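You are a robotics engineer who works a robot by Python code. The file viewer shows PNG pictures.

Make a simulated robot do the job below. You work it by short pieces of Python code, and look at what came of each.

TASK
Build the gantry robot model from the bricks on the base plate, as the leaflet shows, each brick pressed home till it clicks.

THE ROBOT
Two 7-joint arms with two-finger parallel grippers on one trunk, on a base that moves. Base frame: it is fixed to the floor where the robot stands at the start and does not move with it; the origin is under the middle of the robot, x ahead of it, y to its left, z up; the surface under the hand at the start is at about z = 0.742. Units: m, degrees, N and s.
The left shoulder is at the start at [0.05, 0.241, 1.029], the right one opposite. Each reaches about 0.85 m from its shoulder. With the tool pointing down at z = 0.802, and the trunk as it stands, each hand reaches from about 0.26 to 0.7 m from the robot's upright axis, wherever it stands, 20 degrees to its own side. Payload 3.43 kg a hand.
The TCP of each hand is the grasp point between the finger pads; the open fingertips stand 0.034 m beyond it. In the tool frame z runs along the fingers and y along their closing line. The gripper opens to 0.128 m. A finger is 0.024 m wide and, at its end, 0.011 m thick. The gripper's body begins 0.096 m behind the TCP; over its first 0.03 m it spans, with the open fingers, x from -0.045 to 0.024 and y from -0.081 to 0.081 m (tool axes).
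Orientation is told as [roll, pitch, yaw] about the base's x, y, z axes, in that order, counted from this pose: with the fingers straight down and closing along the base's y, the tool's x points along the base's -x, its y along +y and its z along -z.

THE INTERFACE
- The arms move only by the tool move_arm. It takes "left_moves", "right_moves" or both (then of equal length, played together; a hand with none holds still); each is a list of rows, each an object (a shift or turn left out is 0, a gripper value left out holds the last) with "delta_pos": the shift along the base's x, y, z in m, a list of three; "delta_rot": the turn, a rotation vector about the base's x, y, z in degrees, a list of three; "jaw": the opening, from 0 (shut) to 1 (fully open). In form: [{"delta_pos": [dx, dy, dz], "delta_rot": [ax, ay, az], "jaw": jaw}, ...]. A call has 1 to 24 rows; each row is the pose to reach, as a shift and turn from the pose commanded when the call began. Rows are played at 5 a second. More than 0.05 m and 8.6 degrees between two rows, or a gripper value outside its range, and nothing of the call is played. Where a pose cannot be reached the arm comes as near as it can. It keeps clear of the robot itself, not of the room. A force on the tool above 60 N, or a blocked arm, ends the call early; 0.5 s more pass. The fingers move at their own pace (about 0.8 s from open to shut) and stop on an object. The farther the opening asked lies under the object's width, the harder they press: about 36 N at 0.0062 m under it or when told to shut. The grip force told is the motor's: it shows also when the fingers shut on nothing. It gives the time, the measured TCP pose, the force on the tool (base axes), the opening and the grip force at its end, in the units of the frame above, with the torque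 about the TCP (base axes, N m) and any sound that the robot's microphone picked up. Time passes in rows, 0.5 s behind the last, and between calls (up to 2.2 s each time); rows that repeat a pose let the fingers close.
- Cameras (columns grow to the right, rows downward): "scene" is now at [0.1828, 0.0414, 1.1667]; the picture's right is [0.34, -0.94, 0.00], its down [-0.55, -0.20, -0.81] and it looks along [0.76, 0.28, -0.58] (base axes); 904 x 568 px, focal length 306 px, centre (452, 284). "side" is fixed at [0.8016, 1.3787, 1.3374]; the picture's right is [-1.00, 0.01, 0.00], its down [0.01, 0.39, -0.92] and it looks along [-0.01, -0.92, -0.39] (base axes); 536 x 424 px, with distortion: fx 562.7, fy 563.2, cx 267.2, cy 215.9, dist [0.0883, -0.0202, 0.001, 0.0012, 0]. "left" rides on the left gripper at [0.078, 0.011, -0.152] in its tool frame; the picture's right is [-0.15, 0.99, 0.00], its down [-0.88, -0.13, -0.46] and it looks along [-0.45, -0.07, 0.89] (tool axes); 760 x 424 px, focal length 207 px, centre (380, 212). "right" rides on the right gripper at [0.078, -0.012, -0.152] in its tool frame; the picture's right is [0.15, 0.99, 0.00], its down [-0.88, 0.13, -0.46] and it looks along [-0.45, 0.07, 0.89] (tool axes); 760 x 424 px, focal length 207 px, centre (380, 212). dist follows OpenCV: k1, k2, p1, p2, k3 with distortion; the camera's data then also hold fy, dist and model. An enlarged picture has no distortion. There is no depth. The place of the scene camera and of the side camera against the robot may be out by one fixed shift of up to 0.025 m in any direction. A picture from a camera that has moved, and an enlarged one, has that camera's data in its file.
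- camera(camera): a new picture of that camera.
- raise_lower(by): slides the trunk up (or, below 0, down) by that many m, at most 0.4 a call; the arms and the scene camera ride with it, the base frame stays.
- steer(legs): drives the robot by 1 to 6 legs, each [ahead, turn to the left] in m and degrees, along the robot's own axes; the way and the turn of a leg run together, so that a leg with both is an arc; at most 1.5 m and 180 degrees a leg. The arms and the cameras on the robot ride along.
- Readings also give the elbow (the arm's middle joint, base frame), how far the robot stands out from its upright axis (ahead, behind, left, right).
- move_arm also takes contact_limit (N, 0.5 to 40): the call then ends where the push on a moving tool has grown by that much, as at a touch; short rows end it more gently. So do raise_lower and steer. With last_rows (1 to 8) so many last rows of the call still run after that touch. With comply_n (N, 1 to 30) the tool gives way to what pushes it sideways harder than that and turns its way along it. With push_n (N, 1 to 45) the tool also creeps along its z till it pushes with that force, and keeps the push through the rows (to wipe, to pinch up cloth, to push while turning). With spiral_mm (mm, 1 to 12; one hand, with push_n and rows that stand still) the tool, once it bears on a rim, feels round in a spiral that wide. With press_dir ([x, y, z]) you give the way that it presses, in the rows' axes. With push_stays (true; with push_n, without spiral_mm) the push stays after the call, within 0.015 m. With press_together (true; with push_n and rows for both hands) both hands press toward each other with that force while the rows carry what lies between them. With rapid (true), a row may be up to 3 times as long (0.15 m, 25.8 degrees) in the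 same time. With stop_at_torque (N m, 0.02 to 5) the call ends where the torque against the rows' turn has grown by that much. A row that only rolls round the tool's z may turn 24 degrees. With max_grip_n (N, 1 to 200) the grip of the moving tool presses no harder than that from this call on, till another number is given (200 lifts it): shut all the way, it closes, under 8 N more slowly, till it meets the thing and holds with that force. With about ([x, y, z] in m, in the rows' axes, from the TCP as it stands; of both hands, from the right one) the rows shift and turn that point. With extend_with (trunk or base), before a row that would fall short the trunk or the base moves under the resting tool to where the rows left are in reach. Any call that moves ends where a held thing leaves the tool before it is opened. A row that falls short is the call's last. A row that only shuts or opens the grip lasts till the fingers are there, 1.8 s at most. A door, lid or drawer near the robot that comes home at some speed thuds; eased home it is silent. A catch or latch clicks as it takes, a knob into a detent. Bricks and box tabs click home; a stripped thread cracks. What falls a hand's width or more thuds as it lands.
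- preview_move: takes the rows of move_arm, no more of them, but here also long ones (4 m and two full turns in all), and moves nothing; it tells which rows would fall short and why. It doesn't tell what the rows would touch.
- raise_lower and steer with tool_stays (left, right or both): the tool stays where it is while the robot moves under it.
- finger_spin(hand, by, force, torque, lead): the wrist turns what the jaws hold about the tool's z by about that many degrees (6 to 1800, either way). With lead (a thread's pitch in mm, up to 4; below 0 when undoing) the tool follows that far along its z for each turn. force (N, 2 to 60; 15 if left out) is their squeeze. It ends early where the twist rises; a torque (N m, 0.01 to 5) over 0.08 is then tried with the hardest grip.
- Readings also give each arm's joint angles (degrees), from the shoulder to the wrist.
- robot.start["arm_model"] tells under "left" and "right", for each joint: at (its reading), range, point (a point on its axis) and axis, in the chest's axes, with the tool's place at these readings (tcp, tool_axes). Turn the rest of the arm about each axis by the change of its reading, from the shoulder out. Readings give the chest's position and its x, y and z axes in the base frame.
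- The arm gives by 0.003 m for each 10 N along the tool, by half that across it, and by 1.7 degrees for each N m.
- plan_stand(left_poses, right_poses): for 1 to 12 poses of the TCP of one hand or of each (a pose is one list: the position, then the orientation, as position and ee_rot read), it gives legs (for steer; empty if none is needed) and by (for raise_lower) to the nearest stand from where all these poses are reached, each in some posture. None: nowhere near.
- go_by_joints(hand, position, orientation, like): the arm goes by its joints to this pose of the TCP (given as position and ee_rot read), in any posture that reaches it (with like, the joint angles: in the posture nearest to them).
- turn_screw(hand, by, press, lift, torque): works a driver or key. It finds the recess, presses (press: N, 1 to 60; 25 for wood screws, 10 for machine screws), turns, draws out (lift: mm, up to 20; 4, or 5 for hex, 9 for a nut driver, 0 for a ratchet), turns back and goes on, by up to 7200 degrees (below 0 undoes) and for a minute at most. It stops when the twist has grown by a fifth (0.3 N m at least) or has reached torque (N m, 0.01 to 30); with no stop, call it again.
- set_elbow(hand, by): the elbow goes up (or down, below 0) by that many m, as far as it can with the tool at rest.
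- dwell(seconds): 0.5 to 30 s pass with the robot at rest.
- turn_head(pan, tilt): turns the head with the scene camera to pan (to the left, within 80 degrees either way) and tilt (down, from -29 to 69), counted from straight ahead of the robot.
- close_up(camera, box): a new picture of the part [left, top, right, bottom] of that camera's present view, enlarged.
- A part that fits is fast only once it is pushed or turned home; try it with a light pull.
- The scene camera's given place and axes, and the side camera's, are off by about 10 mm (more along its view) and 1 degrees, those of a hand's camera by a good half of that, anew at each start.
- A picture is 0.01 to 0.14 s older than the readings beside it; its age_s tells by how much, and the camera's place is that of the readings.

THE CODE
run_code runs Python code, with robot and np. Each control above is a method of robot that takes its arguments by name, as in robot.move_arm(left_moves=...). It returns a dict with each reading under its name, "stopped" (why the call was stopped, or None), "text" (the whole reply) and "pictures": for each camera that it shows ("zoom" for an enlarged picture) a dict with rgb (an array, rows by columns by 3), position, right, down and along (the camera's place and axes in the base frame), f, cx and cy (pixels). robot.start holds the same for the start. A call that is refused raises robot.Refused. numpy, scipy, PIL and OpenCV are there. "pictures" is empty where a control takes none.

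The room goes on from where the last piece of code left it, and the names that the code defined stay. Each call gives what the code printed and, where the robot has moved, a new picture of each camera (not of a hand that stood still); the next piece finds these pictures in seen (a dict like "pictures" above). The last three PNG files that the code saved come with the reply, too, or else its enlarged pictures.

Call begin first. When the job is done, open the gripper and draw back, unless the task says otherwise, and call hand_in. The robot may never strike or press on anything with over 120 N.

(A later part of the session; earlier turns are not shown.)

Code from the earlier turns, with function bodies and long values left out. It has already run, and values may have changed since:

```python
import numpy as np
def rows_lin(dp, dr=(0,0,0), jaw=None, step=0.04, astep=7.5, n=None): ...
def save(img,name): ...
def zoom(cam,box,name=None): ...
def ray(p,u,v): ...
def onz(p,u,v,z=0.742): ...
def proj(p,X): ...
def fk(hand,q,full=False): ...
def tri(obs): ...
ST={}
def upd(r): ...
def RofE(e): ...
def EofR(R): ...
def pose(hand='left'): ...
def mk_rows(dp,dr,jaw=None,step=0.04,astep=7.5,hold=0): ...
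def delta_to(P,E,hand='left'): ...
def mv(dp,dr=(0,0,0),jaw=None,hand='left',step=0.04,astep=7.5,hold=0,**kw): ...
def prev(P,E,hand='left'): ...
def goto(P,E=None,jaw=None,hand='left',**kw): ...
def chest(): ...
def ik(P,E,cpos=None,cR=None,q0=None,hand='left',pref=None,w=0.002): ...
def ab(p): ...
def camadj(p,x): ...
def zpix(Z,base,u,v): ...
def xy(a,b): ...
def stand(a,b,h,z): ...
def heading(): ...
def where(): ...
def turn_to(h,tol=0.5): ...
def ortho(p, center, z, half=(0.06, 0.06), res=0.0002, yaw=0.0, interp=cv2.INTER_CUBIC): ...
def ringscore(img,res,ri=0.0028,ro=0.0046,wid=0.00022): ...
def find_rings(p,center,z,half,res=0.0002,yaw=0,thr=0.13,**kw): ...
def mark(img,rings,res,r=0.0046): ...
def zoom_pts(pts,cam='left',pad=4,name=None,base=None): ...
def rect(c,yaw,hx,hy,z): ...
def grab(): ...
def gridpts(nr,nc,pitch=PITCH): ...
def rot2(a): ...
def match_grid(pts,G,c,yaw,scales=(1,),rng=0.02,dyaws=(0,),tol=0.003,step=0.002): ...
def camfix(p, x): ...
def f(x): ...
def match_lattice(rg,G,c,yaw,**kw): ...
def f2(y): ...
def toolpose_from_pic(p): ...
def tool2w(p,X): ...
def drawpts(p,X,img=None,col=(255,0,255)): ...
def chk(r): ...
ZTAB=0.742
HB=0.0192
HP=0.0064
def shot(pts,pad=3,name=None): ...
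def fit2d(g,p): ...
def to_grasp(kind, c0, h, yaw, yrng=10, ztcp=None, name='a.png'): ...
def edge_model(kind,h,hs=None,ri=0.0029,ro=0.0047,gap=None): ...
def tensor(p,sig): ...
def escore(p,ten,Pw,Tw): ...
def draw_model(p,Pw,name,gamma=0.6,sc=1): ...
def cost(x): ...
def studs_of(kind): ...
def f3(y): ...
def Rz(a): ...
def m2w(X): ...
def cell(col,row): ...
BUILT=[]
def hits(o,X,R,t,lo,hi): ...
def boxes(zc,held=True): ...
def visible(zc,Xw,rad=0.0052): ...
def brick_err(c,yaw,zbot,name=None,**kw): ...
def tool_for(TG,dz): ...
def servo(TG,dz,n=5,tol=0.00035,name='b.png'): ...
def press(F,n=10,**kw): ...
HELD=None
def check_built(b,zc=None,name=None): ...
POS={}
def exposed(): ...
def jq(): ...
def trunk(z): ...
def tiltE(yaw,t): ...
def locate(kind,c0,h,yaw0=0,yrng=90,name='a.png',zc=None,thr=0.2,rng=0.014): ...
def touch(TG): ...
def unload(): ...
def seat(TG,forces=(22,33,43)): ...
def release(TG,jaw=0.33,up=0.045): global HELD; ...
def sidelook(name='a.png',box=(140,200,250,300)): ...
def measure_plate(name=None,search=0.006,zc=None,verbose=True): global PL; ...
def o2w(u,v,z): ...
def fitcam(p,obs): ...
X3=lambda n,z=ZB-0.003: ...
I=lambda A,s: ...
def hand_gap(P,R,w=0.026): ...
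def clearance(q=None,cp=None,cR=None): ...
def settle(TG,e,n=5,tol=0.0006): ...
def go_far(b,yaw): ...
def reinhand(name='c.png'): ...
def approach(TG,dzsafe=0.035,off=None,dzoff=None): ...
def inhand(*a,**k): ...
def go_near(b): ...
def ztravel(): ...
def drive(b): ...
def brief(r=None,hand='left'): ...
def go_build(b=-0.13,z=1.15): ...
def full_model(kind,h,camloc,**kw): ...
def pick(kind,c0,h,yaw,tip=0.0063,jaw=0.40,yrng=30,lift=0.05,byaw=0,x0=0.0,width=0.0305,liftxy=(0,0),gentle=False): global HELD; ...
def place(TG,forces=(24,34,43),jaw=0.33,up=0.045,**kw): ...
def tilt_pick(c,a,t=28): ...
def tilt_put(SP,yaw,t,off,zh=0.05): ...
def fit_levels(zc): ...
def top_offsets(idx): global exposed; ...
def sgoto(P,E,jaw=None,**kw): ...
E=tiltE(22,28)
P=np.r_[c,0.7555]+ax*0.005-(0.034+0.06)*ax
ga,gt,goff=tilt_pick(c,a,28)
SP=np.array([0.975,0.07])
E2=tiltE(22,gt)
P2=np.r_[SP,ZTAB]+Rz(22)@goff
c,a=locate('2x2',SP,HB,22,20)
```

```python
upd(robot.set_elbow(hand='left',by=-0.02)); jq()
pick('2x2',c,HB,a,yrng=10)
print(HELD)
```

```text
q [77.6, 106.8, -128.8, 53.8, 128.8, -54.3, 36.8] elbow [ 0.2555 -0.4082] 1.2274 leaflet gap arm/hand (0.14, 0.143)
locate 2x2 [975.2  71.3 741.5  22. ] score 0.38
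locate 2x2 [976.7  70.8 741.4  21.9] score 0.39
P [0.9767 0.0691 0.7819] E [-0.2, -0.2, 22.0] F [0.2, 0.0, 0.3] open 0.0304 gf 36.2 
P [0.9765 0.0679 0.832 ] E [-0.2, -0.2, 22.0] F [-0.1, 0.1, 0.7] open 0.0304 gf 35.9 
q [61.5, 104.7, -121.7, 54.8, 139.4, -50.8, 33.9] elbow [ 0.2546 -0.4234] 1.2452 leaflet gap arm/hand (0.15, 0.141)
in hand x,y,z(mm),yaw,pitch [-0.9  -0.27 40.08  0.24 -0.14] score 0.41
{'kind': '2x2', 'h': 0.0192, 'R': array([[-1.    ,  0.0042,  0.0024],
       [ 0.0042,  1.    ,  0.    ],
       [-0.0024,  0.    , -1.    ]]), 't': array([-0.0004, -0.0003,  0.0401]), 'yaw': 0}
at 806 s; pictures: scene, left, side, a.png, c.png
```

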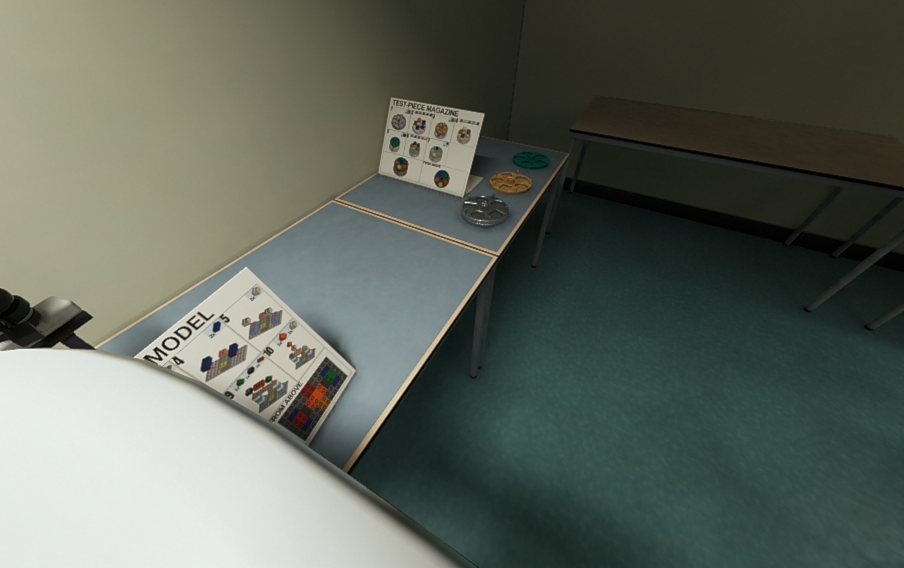

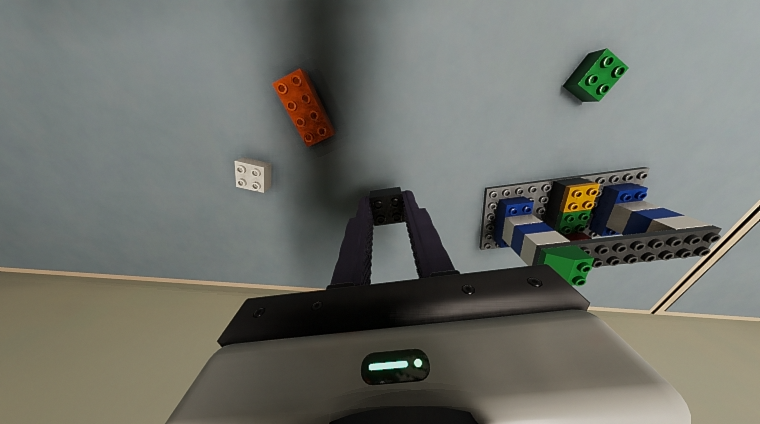

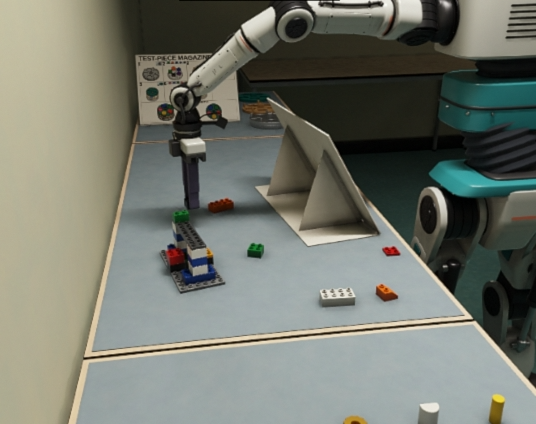

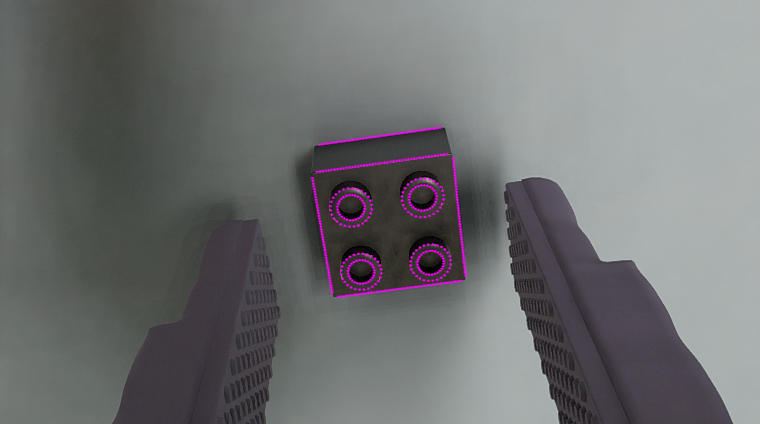

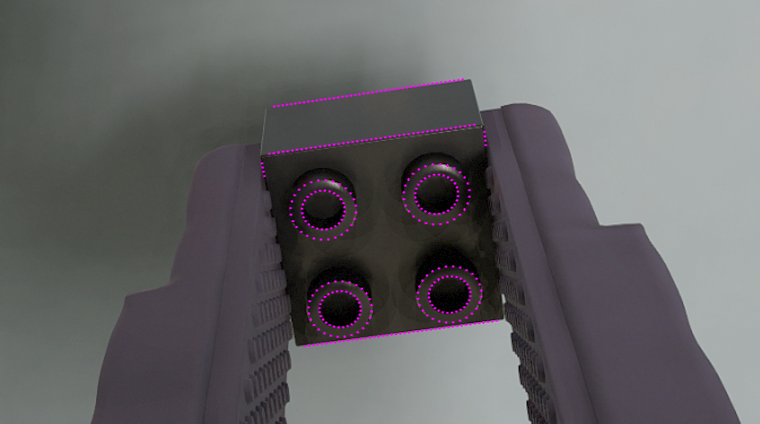

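```python
go_build(-0.12,1.17)
print(pose()[0], ST['left_ee_rot'])
print([ (b['kind'],b['yaw'],b.get('dark')) for b in BUILT])
TG=dict(kind='2x2',h=HB,c=cell(1.5,2.5)+[0.0003,0],yaw=0,z=4*HB+HP,dark=True)
print(tool_for(TG,0.035))
measure_plate('b.png')
```

```text
robot a,b [-0.2875 -0.123 ] z 1.2243 heading -82.31
q [43.9, 116.1, -77.0, 72.6, 118.2, -69.1, 58.1] elbow [ 0.2413 -0.096 ] 1.2578 leaflet gap arm/hand (0.225, 0.157)
[0.9145 0.2782 0.9251] [0.2, -0.1, 22.2]
[('2x4', 0, True), ('2x2', 0, True), ('2x2', 0, None), ('2x2', 0, None), ('2x2', 0, None), ('2x4', 0, None), ('2x4', 180, None), ('2x2', 0, None), ('2x2', 0, None), ('2x2', 0, None), ('2x2', 0, None), ('2x2', 0, None), ('2x2', 0, None), ('2x10', -90, False), ('slope', 0, None)]
(array([0.9331, 0.3587, 0.9063]), array([ 0.    ,  0.1374, 21.4023]))
plate [ 0.9579  0.2998 21.764 ] studs 22/22/22 rms 0.05mm dz 0.0 tilt [-0.04  0.18]
at 813 s; pictures: scene, right, left, side, b.png
```

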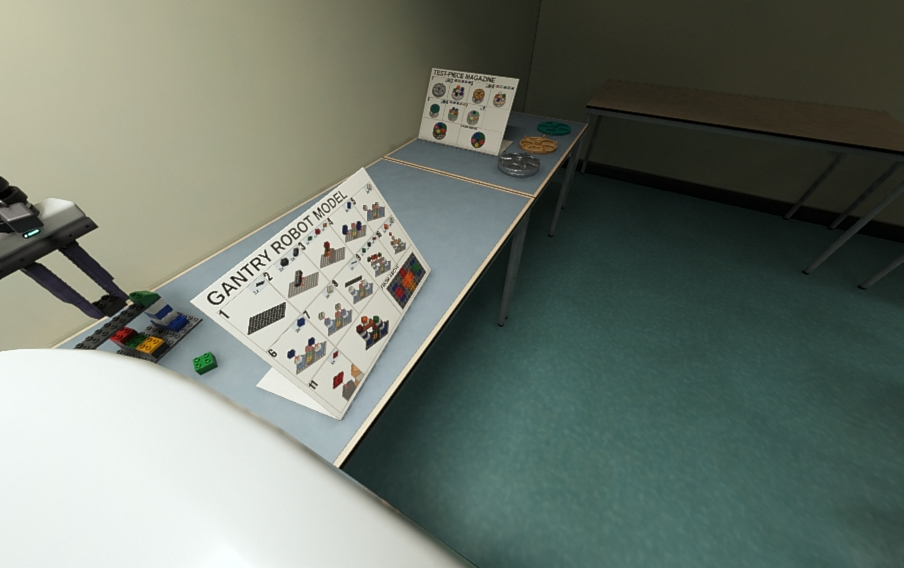

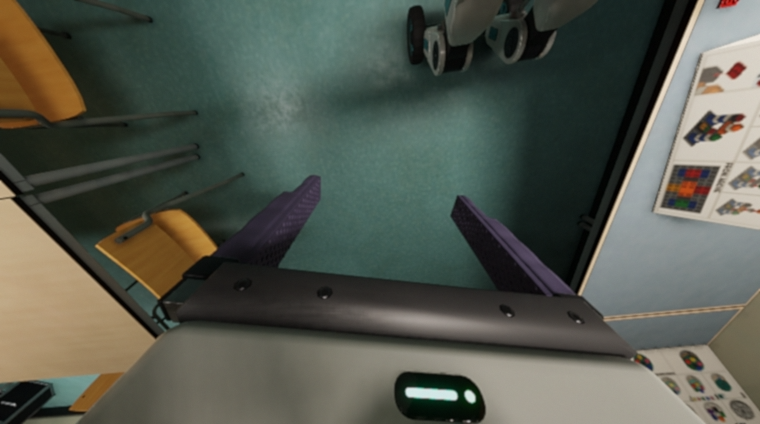

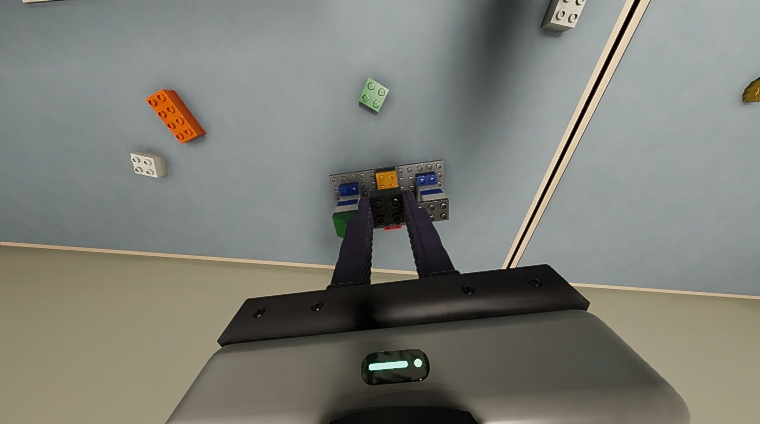

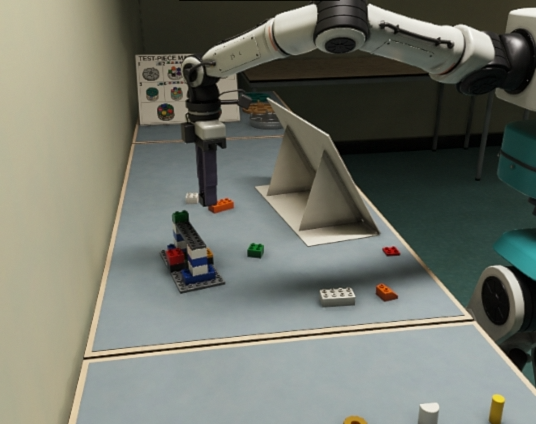

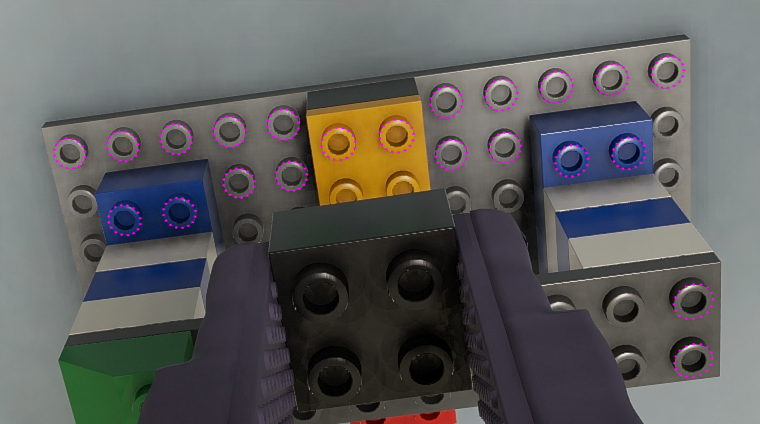

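```python
approach(TG); e=touch(TG); e=settle(TG,e,tol=0.0005); print(e)
sidelook('a.png',(150,195,250,295))
```

```text
q [51.1, 118.2, -91.2, 65.5, 123.3, -66.7, 43.7] elbow [ 0.2385 -0.0738] 1.2544 leaflet gap arm/hand (0.229, 0.2)
in hand x,y,z(mm),yaw,pitch [-0.93 -0.29 40.18  0.22 -0.25] score 0.40
plate [ 0.9571  0.2998 21.8543] studs 37/37/37 rms 0.09mm dz 1.6 tilt [0.05 0.35]
   brick err (model frame, mm) [  2.23  -1.86 -18.84] rot [-0.07  0.69  0.3 ]
   brick err (model frame, mm) [-0.88  0.26 -0.49] rot [ 0.15  0.15 -0.18]
   brick err (model frame, mm) [-0.   -0.34  0.11] rot [ 0.13  0.19 -0.22]
   brick err (model frame, mm) [ 0.02 -0.33 -3.88] rot [ 0.14  0.19 -0.22]
   brick err (model frame, mm) [ 0.12  0.11 -2.8 ] rot [ 0.16  0.14 -0.19]
   brick err (model frame, mm) [ 0.07  0.09 -1.79] rot [ 0.16  0.16 -0.19]
   brick err (model frame, mm) [ 0.09 -0.11 -1.89] rot [ 0.14  0.17 -0.19]
P [0.9351 0.3573 0.8739] E [0.0, 0.5, 21.7] F [-0.1, 0.8, -0.1] open 0.0304 gf 35.7 ['stopped in row 7 (left hand): the force on the tool changed ']
plate [ 0.9578  0.2985 21.7127] studs 33/33/33 rms 0.09mm dz 0.9 tilt [0.01 0.29]
   brick err (model frame, mm) [ 0.37  0.04 -2.48] rot [ 0.08  0.15 -0.13]
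[ 0.0004  0.     -0.0025]
at 822 s; pictures: scene, left, side, c.png, b.png, a.png
```

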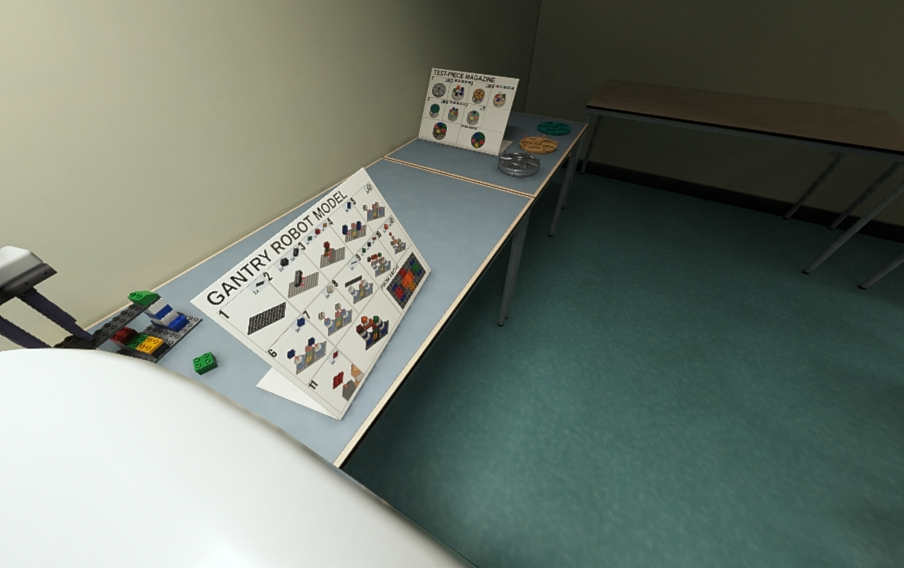

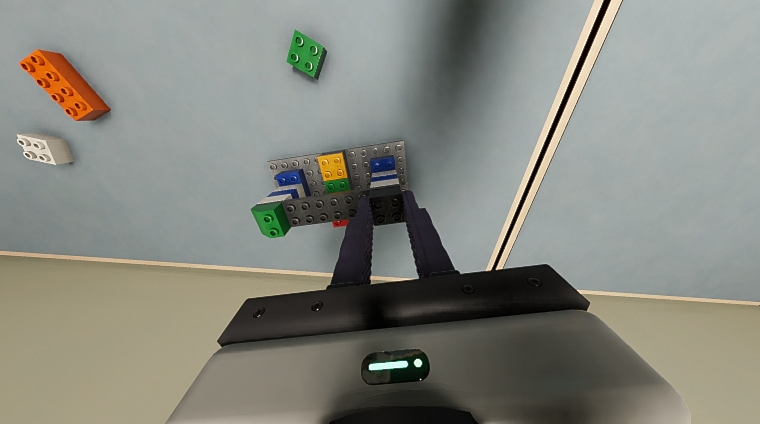

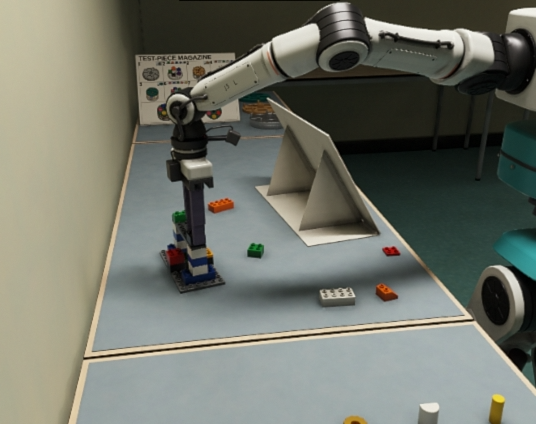

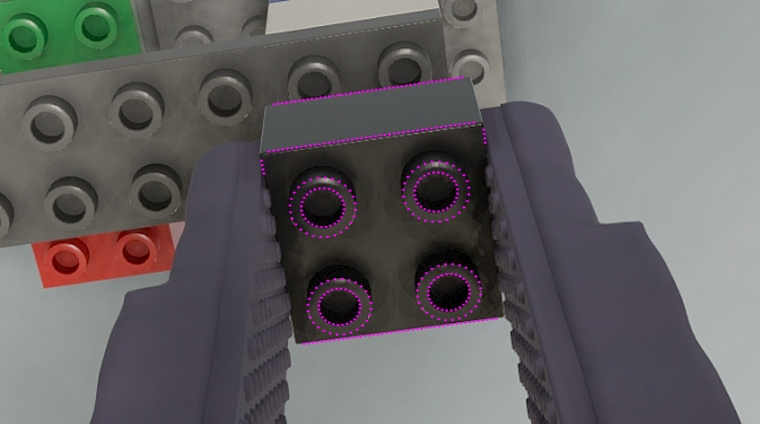

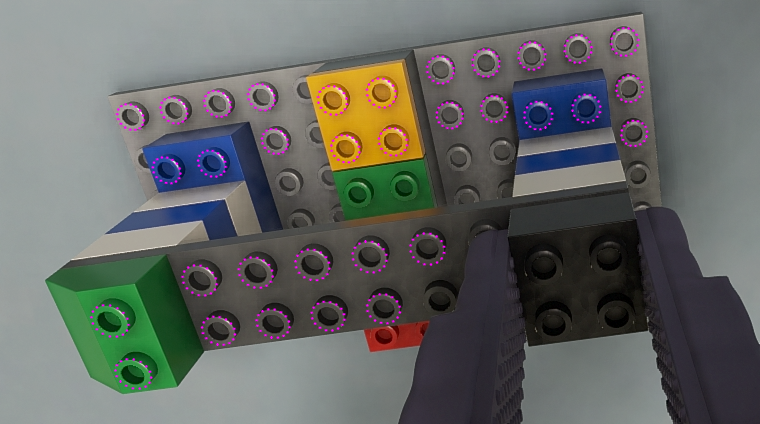

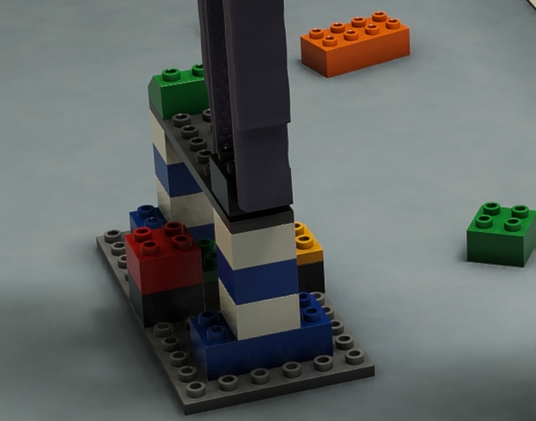

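```python
cl,e=seat(TG,(24,34,43)); print(cl,e)
if cl and abs(e[2])<0.0018: release(TG)
sidelook('a.png',(150,195,250,295))
```

```text
P [0.9354 0.3577 0.8707] E [-0.3, 0.3, 21.9] F [-4.7, -0.4, 24.4] open 0.0304 gf 36.1 ['heard: click']
   brick err (model frame, mm) [0.34 0.07 0.72] rot [ 0.27  0.48 -0.3 ]
unloaded [0.47 0.79 3.13]
True [0.0003 0.0001 0.0007]
P [0.9347 0.3575 0.8699] E [-0.3, 0.5, 21.6] F [-1.1, -0.8, 3.3] open 0.0426 gf 0.4 
P [0.9362 0.3573 0.9127] E [-0.1, 0.4, 21.6] F [0.5, -0.3, -0.5] open 0.0425 gf 0.0 
plate [ 0.959   0.2998 21.7437] studs 35/35/35 rms 0.10mm dz -0.6 tilt [0.05 0.37]
height off by -0.75 mm, score 0.36
at 831 s; pictures: scene, left, side, b.png, a.png
```

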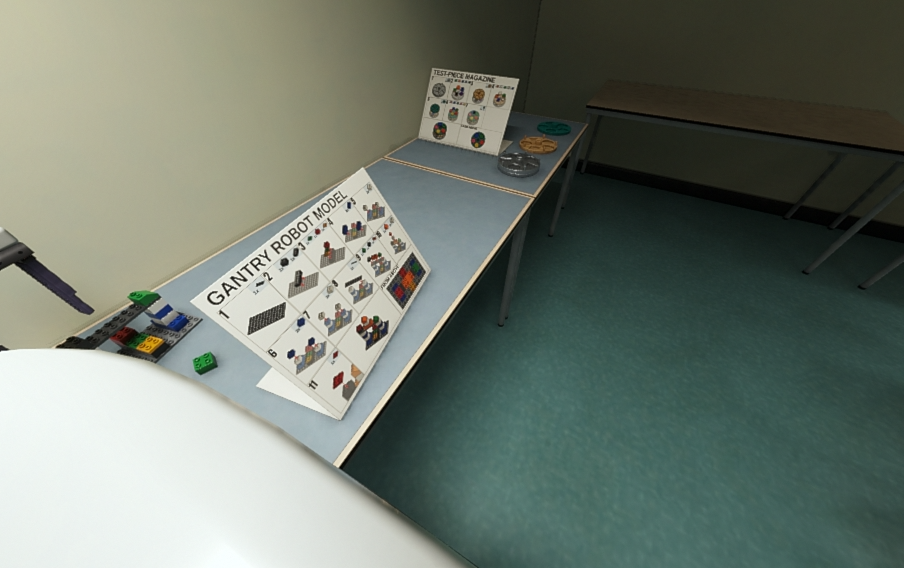

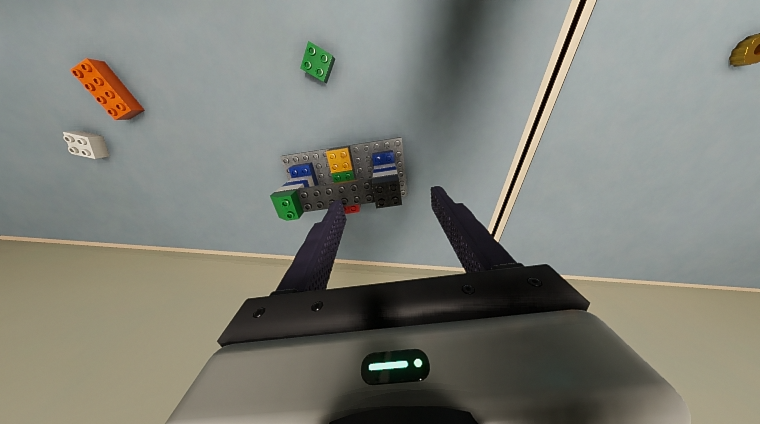

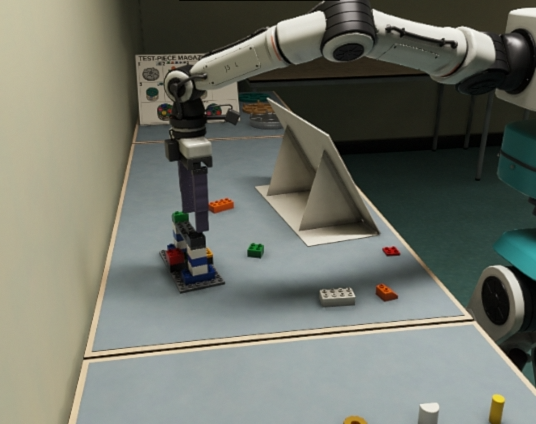

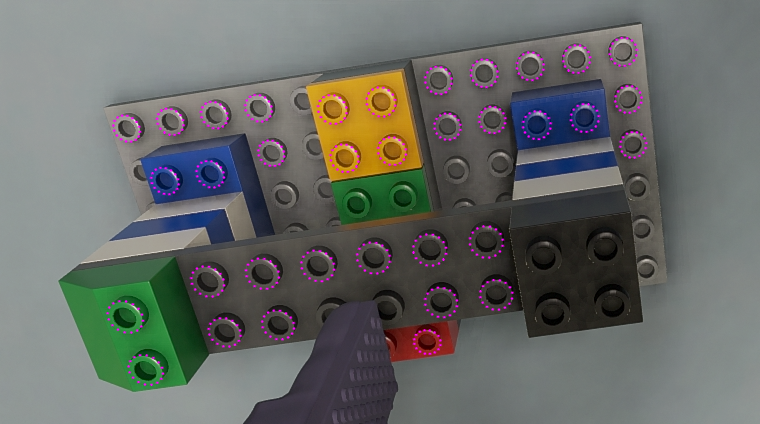

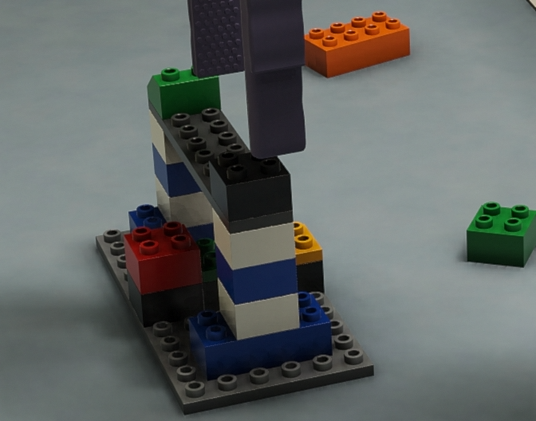

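```python
go_far(-0.47,36)
c=POS['o24']
print(hand_gap(np.r_[c,0.7825],RofE([0,0,36])), prev(np.r_[c,0.7825],[0,0,36]))
sgoto([c[0]+0.01,c[1],0.90],[0,0,36]); jq()
sgoto([c[0],c[1],0.825],[0,0,36],jaw=0.42); jq()
c,a=locate('2x4',c,HB,36,25); print(c,a)
```

```text
robot a,b [-0.2875 -0.4697] z 1.2253 heading -82.31
q [50.0, 118.7, -87.8, 63.9, 123.4, -70.2, 43.4] elbow [ 0.2344 -0.4217] 1.3105 leaflet gap arm/hand (0.213, 0.173)
(np.float64(0.047), 'cam') every row is in reach
q [45.9, 117.5, -93.4, 82.8, 120.6, -52.3, 72.2] elbow [ 0.2401 -0.43  ] 1.3105 leaflet gap arm/hand (0.174, 0.063)
q [47.3, 110.1, -104.9, 80.8, 123.1, -40.5, 71.4] elbow [ 0.2512 -0.4509] 1.2794 leaflet gap arm/hand (0.127, 0.046)
locate 2x4 [910.9 -33.  742.4  36.3] score 0.41
[ 0.9109 -0.033 ] 36.3141330051823
at 840 s; pictures: scene, right, left, side, a.png
```

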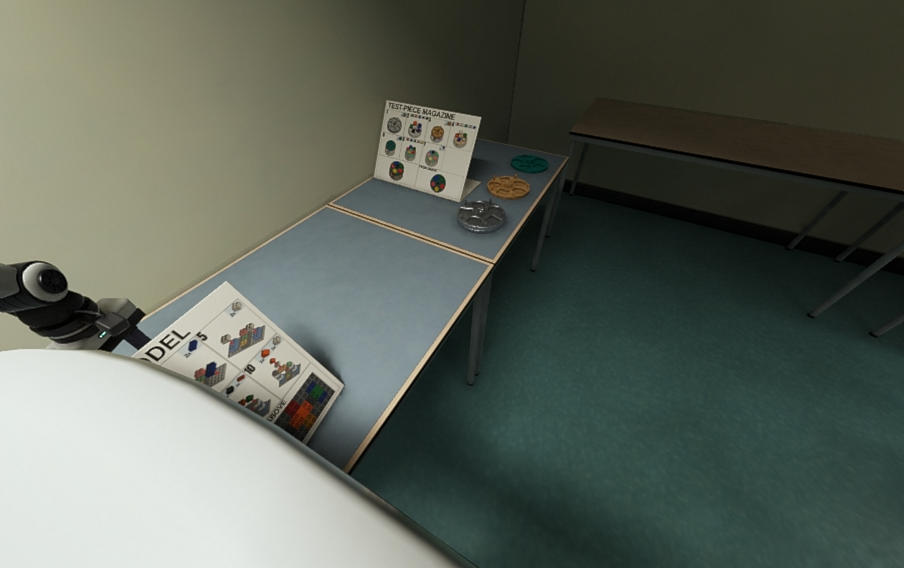

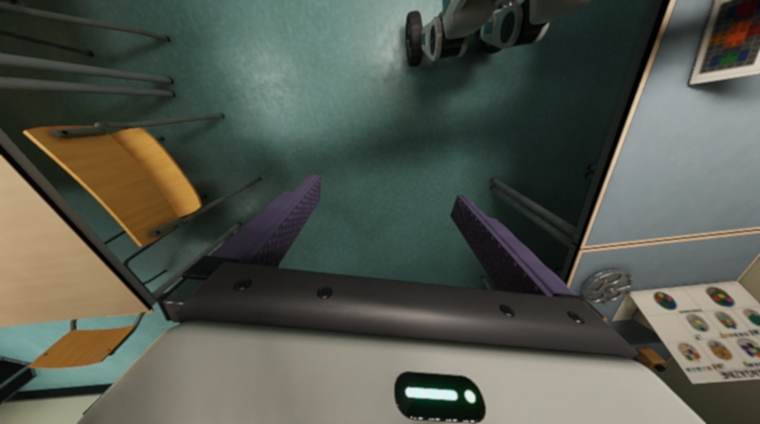

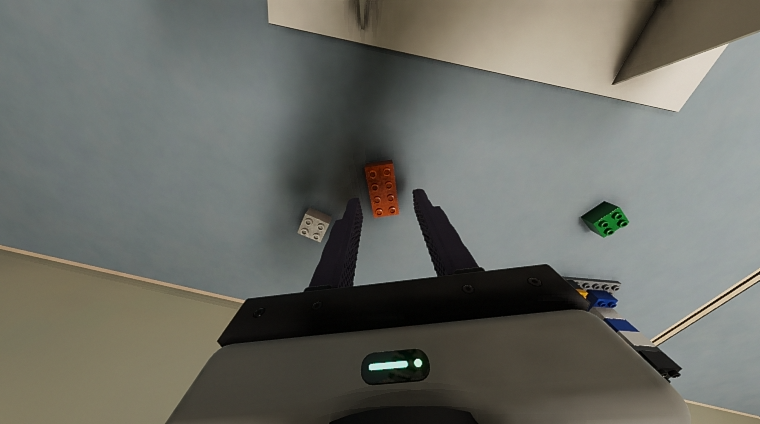

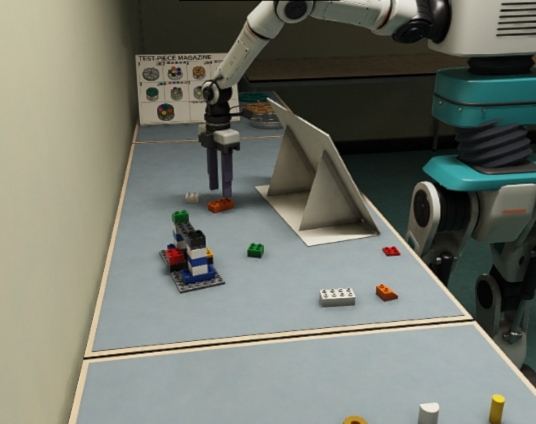

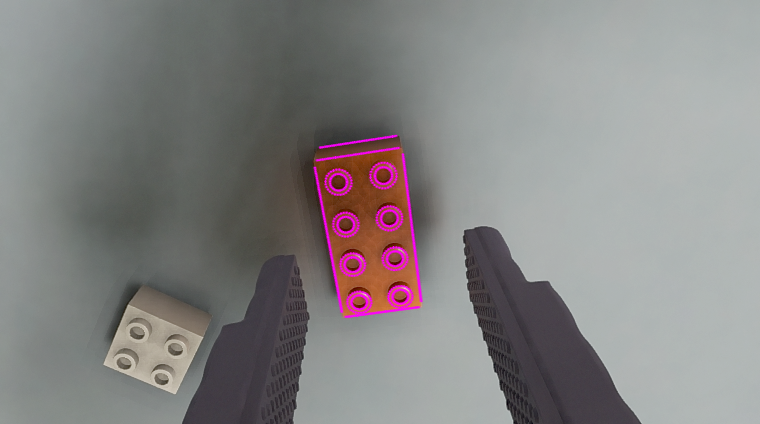

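```python
pick('2x4',c,HB,a,yrng=8,liftxy=(0.03,0.01))
print(HELD)
```

```text
locate 2x4 [910.9 -33.  742.4  36.3] score 0.42
locate 2x4 [910.2 -32.7 741.9  36.2] score 0.43
P [ 0.9096 -0.035   0.7839] E [-0.3, 0.4, 36.0] F [-0.6, 0.7, 0.3] open 0.0302 gf 36.1 
P [ 0.9389 -0.0243  0.8331] E [-0.3, 0.5, 36.0] F [0.0, 0.0, -0.4] open 0.0302 gf 35.8 
q [49.9, 107.8, -106.0, 71.6, 128.7, -45.7, 63.8] elbow [ 0.2528 -0.4592] 1.2696 leaflet gap arm/hand (0.141, 0.077)
in hand x,y,z(mm),yaw,pitch [-1.   -0.29 41.62  0.65 -0.33] score 0.44
{'kind': '2x4', 'h': 0.0192, 'R': array([[-0.9999,  0.0114,  0.0058],
       [ 0.0114,  0.9999,  0.    ],
       [-0.0058,  0.0001, -1.    ]]), 't': array([-0.0005, -0.0003,  0.0416]), 'yaw': 0}
at 845 s; pictures: scene, left, side, a.png, c.png
```

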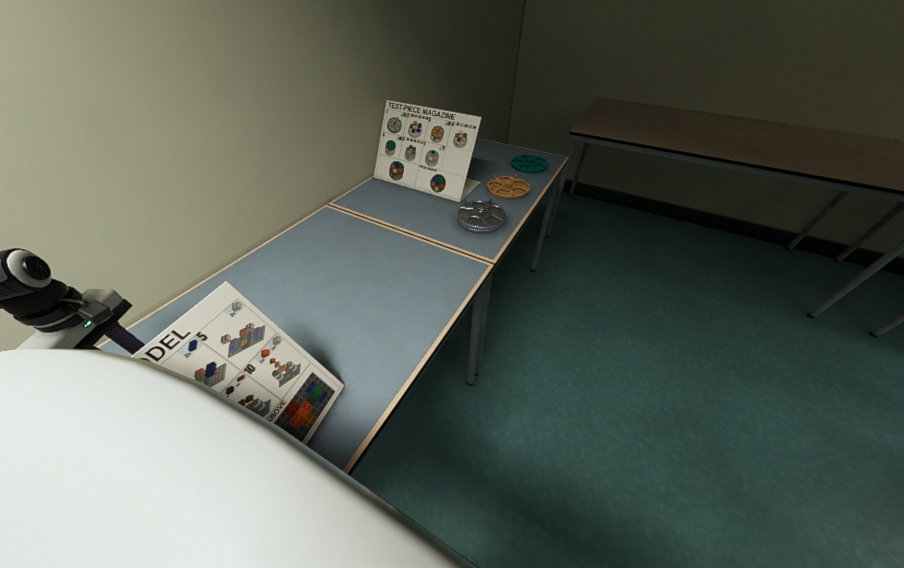

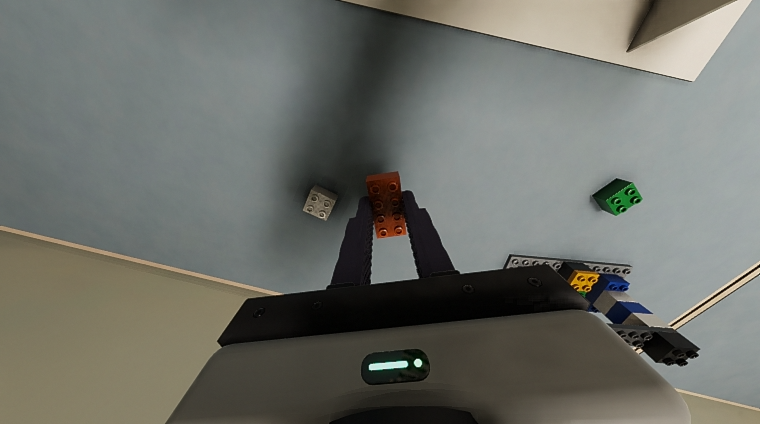

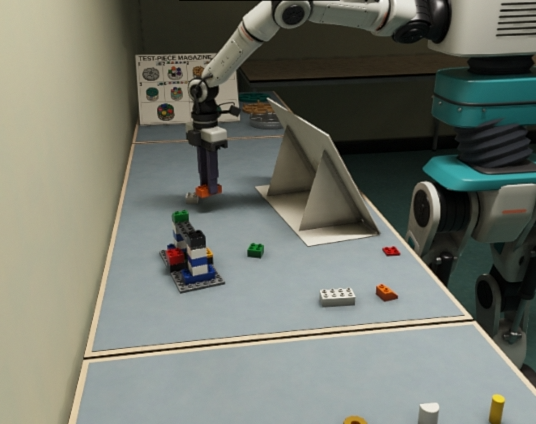

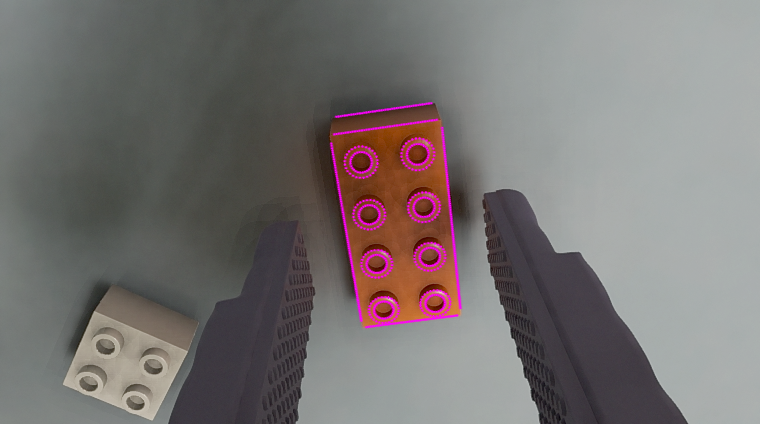

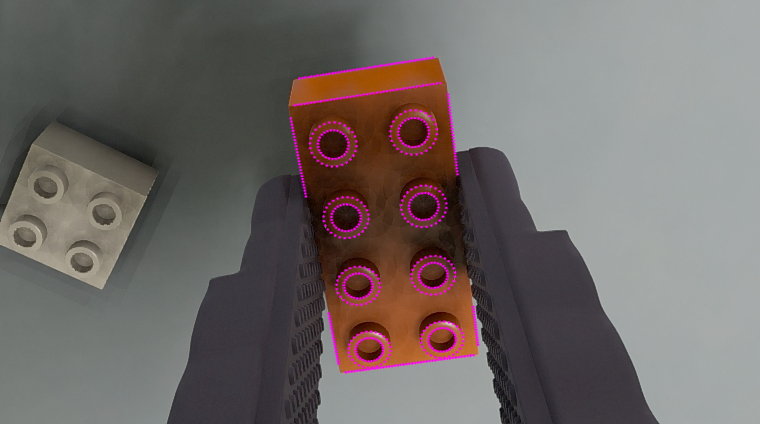

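```python
go_build(-0.14,1.17)
p=pose()[0]; print(p, ST['left_ee_rot'])
measure_plate('b.png')
TG=dict(kind='2x4',h=HB,c=cell(5.5,2.5)+[0.0003,0],yaw=-90,z=4*HB+HP)
P,E=tool_for(TG,0.055); print(P,E, prev(P,E))
sgoto([p[0],p[1],max(p[2],0.925)],[0,0,-68]); jq()
sgoto(P,E); jq()
reinhand(); measure_plate('b.png')
```

```text
robot a,b [-0.286  -0.1411] z 1.2247 heading -82.32
q [42.2, 116.5, -76.3, 72.5, 119.5, -69.0, 71.3] elbow [ 0.2416 -0.1121] 1.2607 leaflet gap arm/hand (0.216, 0.151)
[0.916  0.2647 0.9276] [0.5, -0.1, 36.0]
plate [ 0.9579  0.3    21.685 ] studs 11/12/13 rms 0.06mm dz -2.5 tilt [0.01 0.  ]
[0.9583 0.3004 0.9278] [ -0.       0.3318 -68.9664] every row is in reach
q [54.6, 115.1, -79.8, 72.7, 110.9, -73.9, -29.9] elbow [ 0.2446 -0.0967] 1.2424 leaflet gap arm/hand (0.213, 0.186)
q [56.4, 110.9, -82.8, 56.3, 113.6, -76.9, -43.3] elbow [ 0.2471 -0.1161] 1.2282 leaflet gap arm/hand (0.202, 0.24)
in hand x,y,z(mm),yaw,pitch [-0.98 -0.29 41.61  0.63 -0.39] score 0.44
plate [ 0.958   0.2998 21.7596] studs 18/22/22 rms 0.11mm dz 0.1 tilt [0.08 0.04]
at 857 s; pictures: scene, right, left, side, c.png, b.png
```

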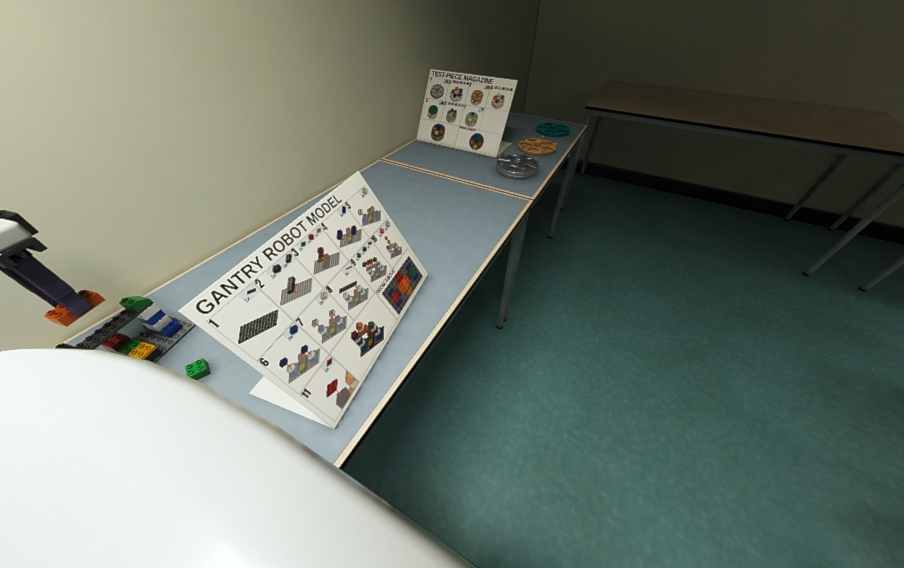

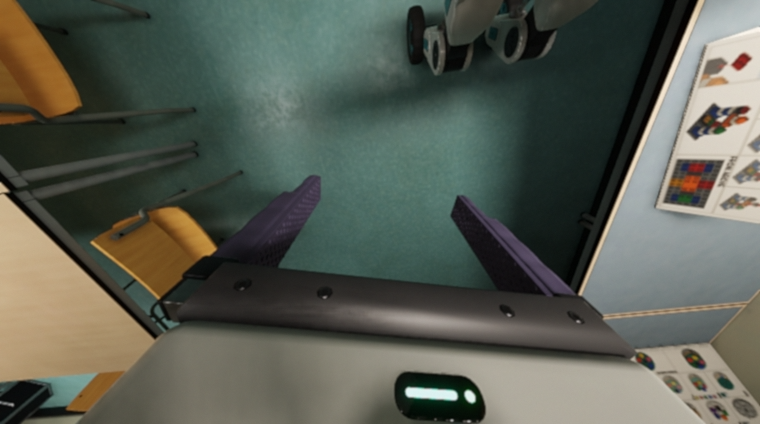

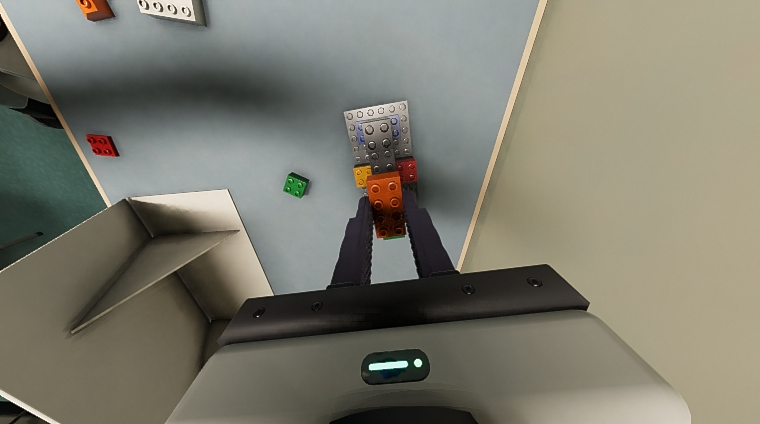

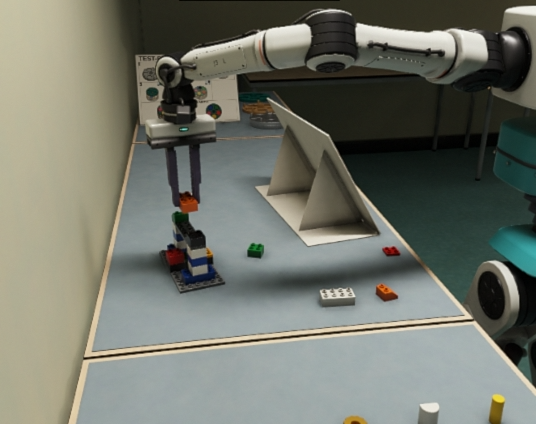

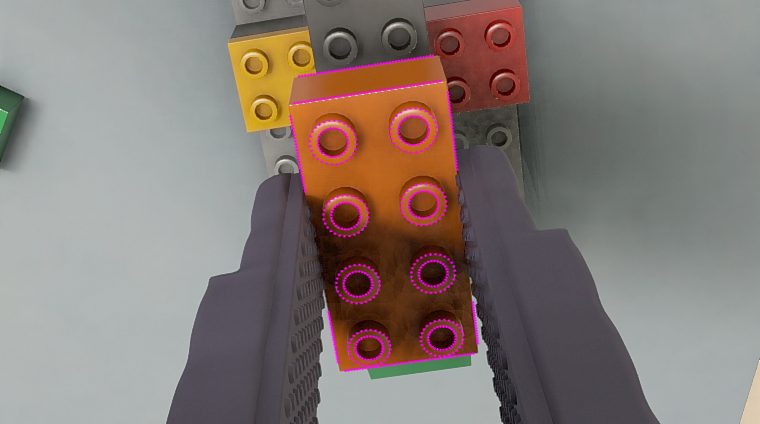

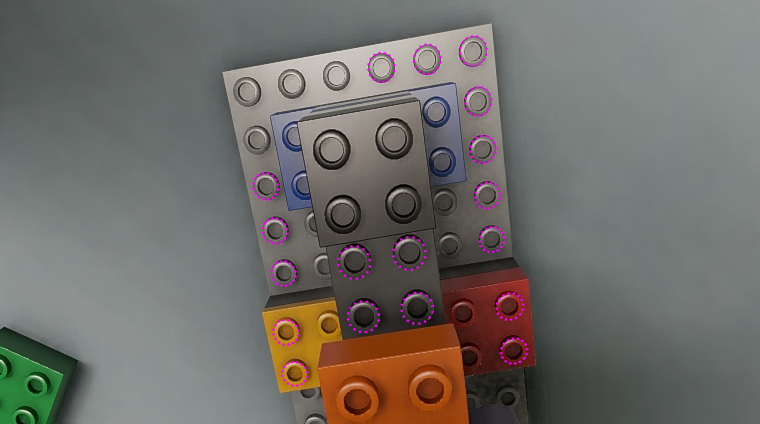

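```python
approach(TG); e=touch(TG); e=settle(TG,e,tol=0.0005); print(e)
sidelook('a.png',(140,185,240,285))
zoom('scene',[40,270,200,370],'c.png')
```

```text
q [57.1, 109.9, -86.8, 57.3, 114.6, -73.2, -42.6] elbow [ 0.2524 -0.1182] 1.2197 leaflet gap arm/hand (0.198, 0.236)
in hand x,y,z(mm),yaw,pitch [-1.03 -0.29 41.62  0.64 -0.45] score 0.44
plate [ 0.9582  0.2992 21.7637] studs 16/20/20 rms 0.11mm dz 0.4 tilt [0.07 0.1 ]
   brick err (model frame, mm) [  1.68  -0.11 -17.52] rot [0.31 0.39 0.05]
   brick err (model frame, mm) [-1.5   0.31 -0.53] rot [0.32 0.39 0.07]
   brick err (model frame, mm) [-0.23 -0.93  0.53] rot [0.28 0.42 0.02]
   brick err (model frame, mm) [-0.26 -0.9  -3.4 ] rot [0.28 0.43 0.02]
   brick err (model frame, mm) [ 0.25  0.25 -3.11] rot [0.3  0.38 0.05]
   brick err (model frame, mm) [ 0.27  0.58 -1.11] rot [0.28 0.43 0.08]
   brick err (model frame, mm) [-0.64  0.25 -1.79] rot [0.28 0.37 0.05]
P [0.9584 0.3002 0.8758] E [0.3, 0.3, -69.0] F [0.3, -0.8, -0.1] open 0.0302 gf 36.3 ['stopped in row 7 (left hand): the force on the tool changed ']
plate [ 0.958   0.3004 21.6253] studs 13/22/22 rms 0.11mm dz -0.4 tilt [0.19 0.09]
   brick err (model frame, mm) [-0.03 -0.17 -3.17] rot [ 0.28  0.4  -0.2 ]
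[-0.     -0.0002 -0.0032]
at 864 s; pictures: scene, left, side, b.png, a.png, c.png
```

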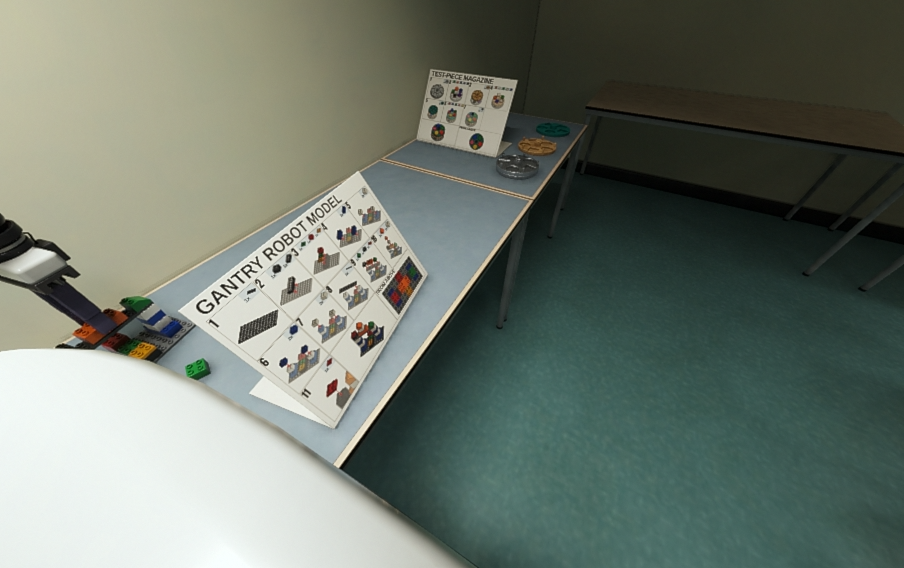

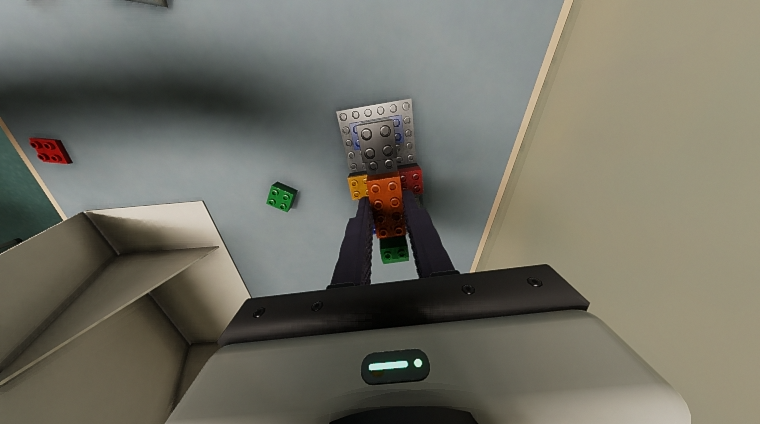

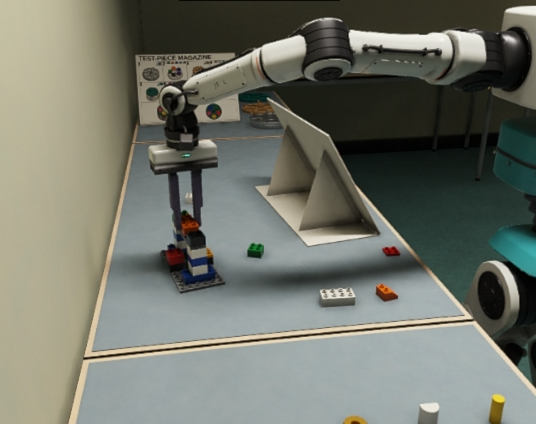

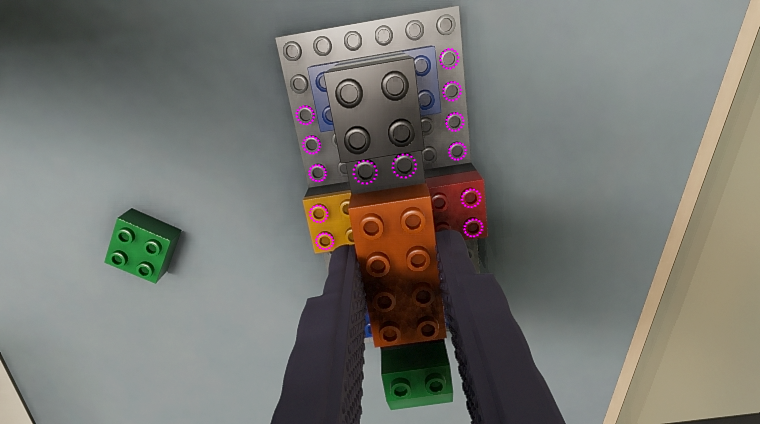

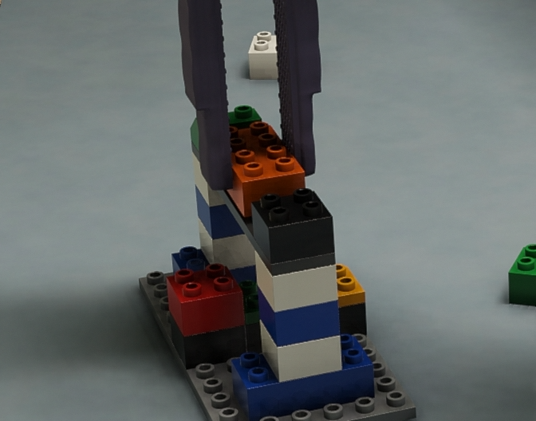

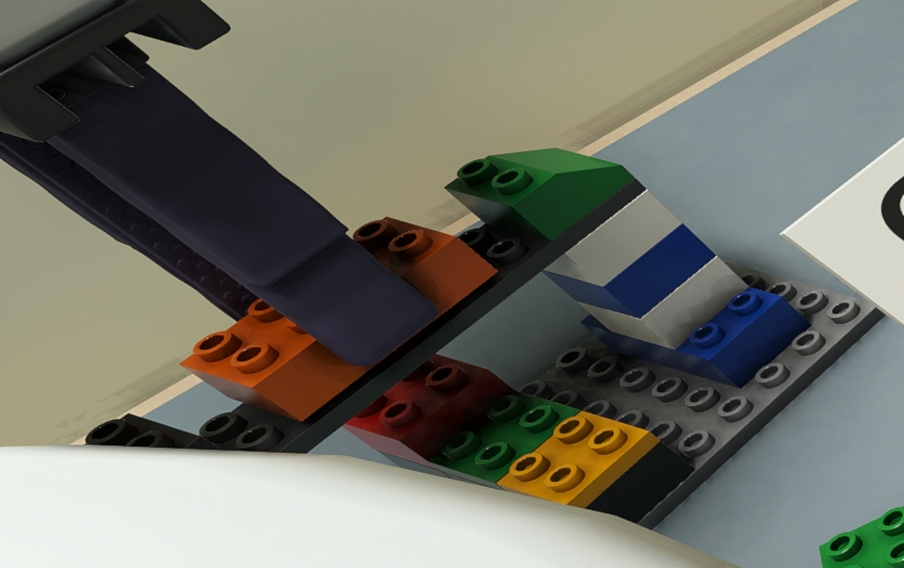

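```python
cl,e=seat(TG,(32,42)); print(cl,e)
zoom('scene',[40,270,200,370],'c.png')
```

```text
P [0.9586 0.3004 0.8716] E [0.2, 0.3, -68.7] F [-1.4, -1.6, 30.5] open 0.0302 gf 36.6 ['heard: click']
   brick err (model frame, mm) [ 0.15 -0.03  0.72] rot [ 0.54  0.53 -0.42]
unloaded [0.84 2.36 2.88]
True [ 0.0002 -0.      0.0007]
at 869 s; pictures: scene, left, side, b.png, c.png
```

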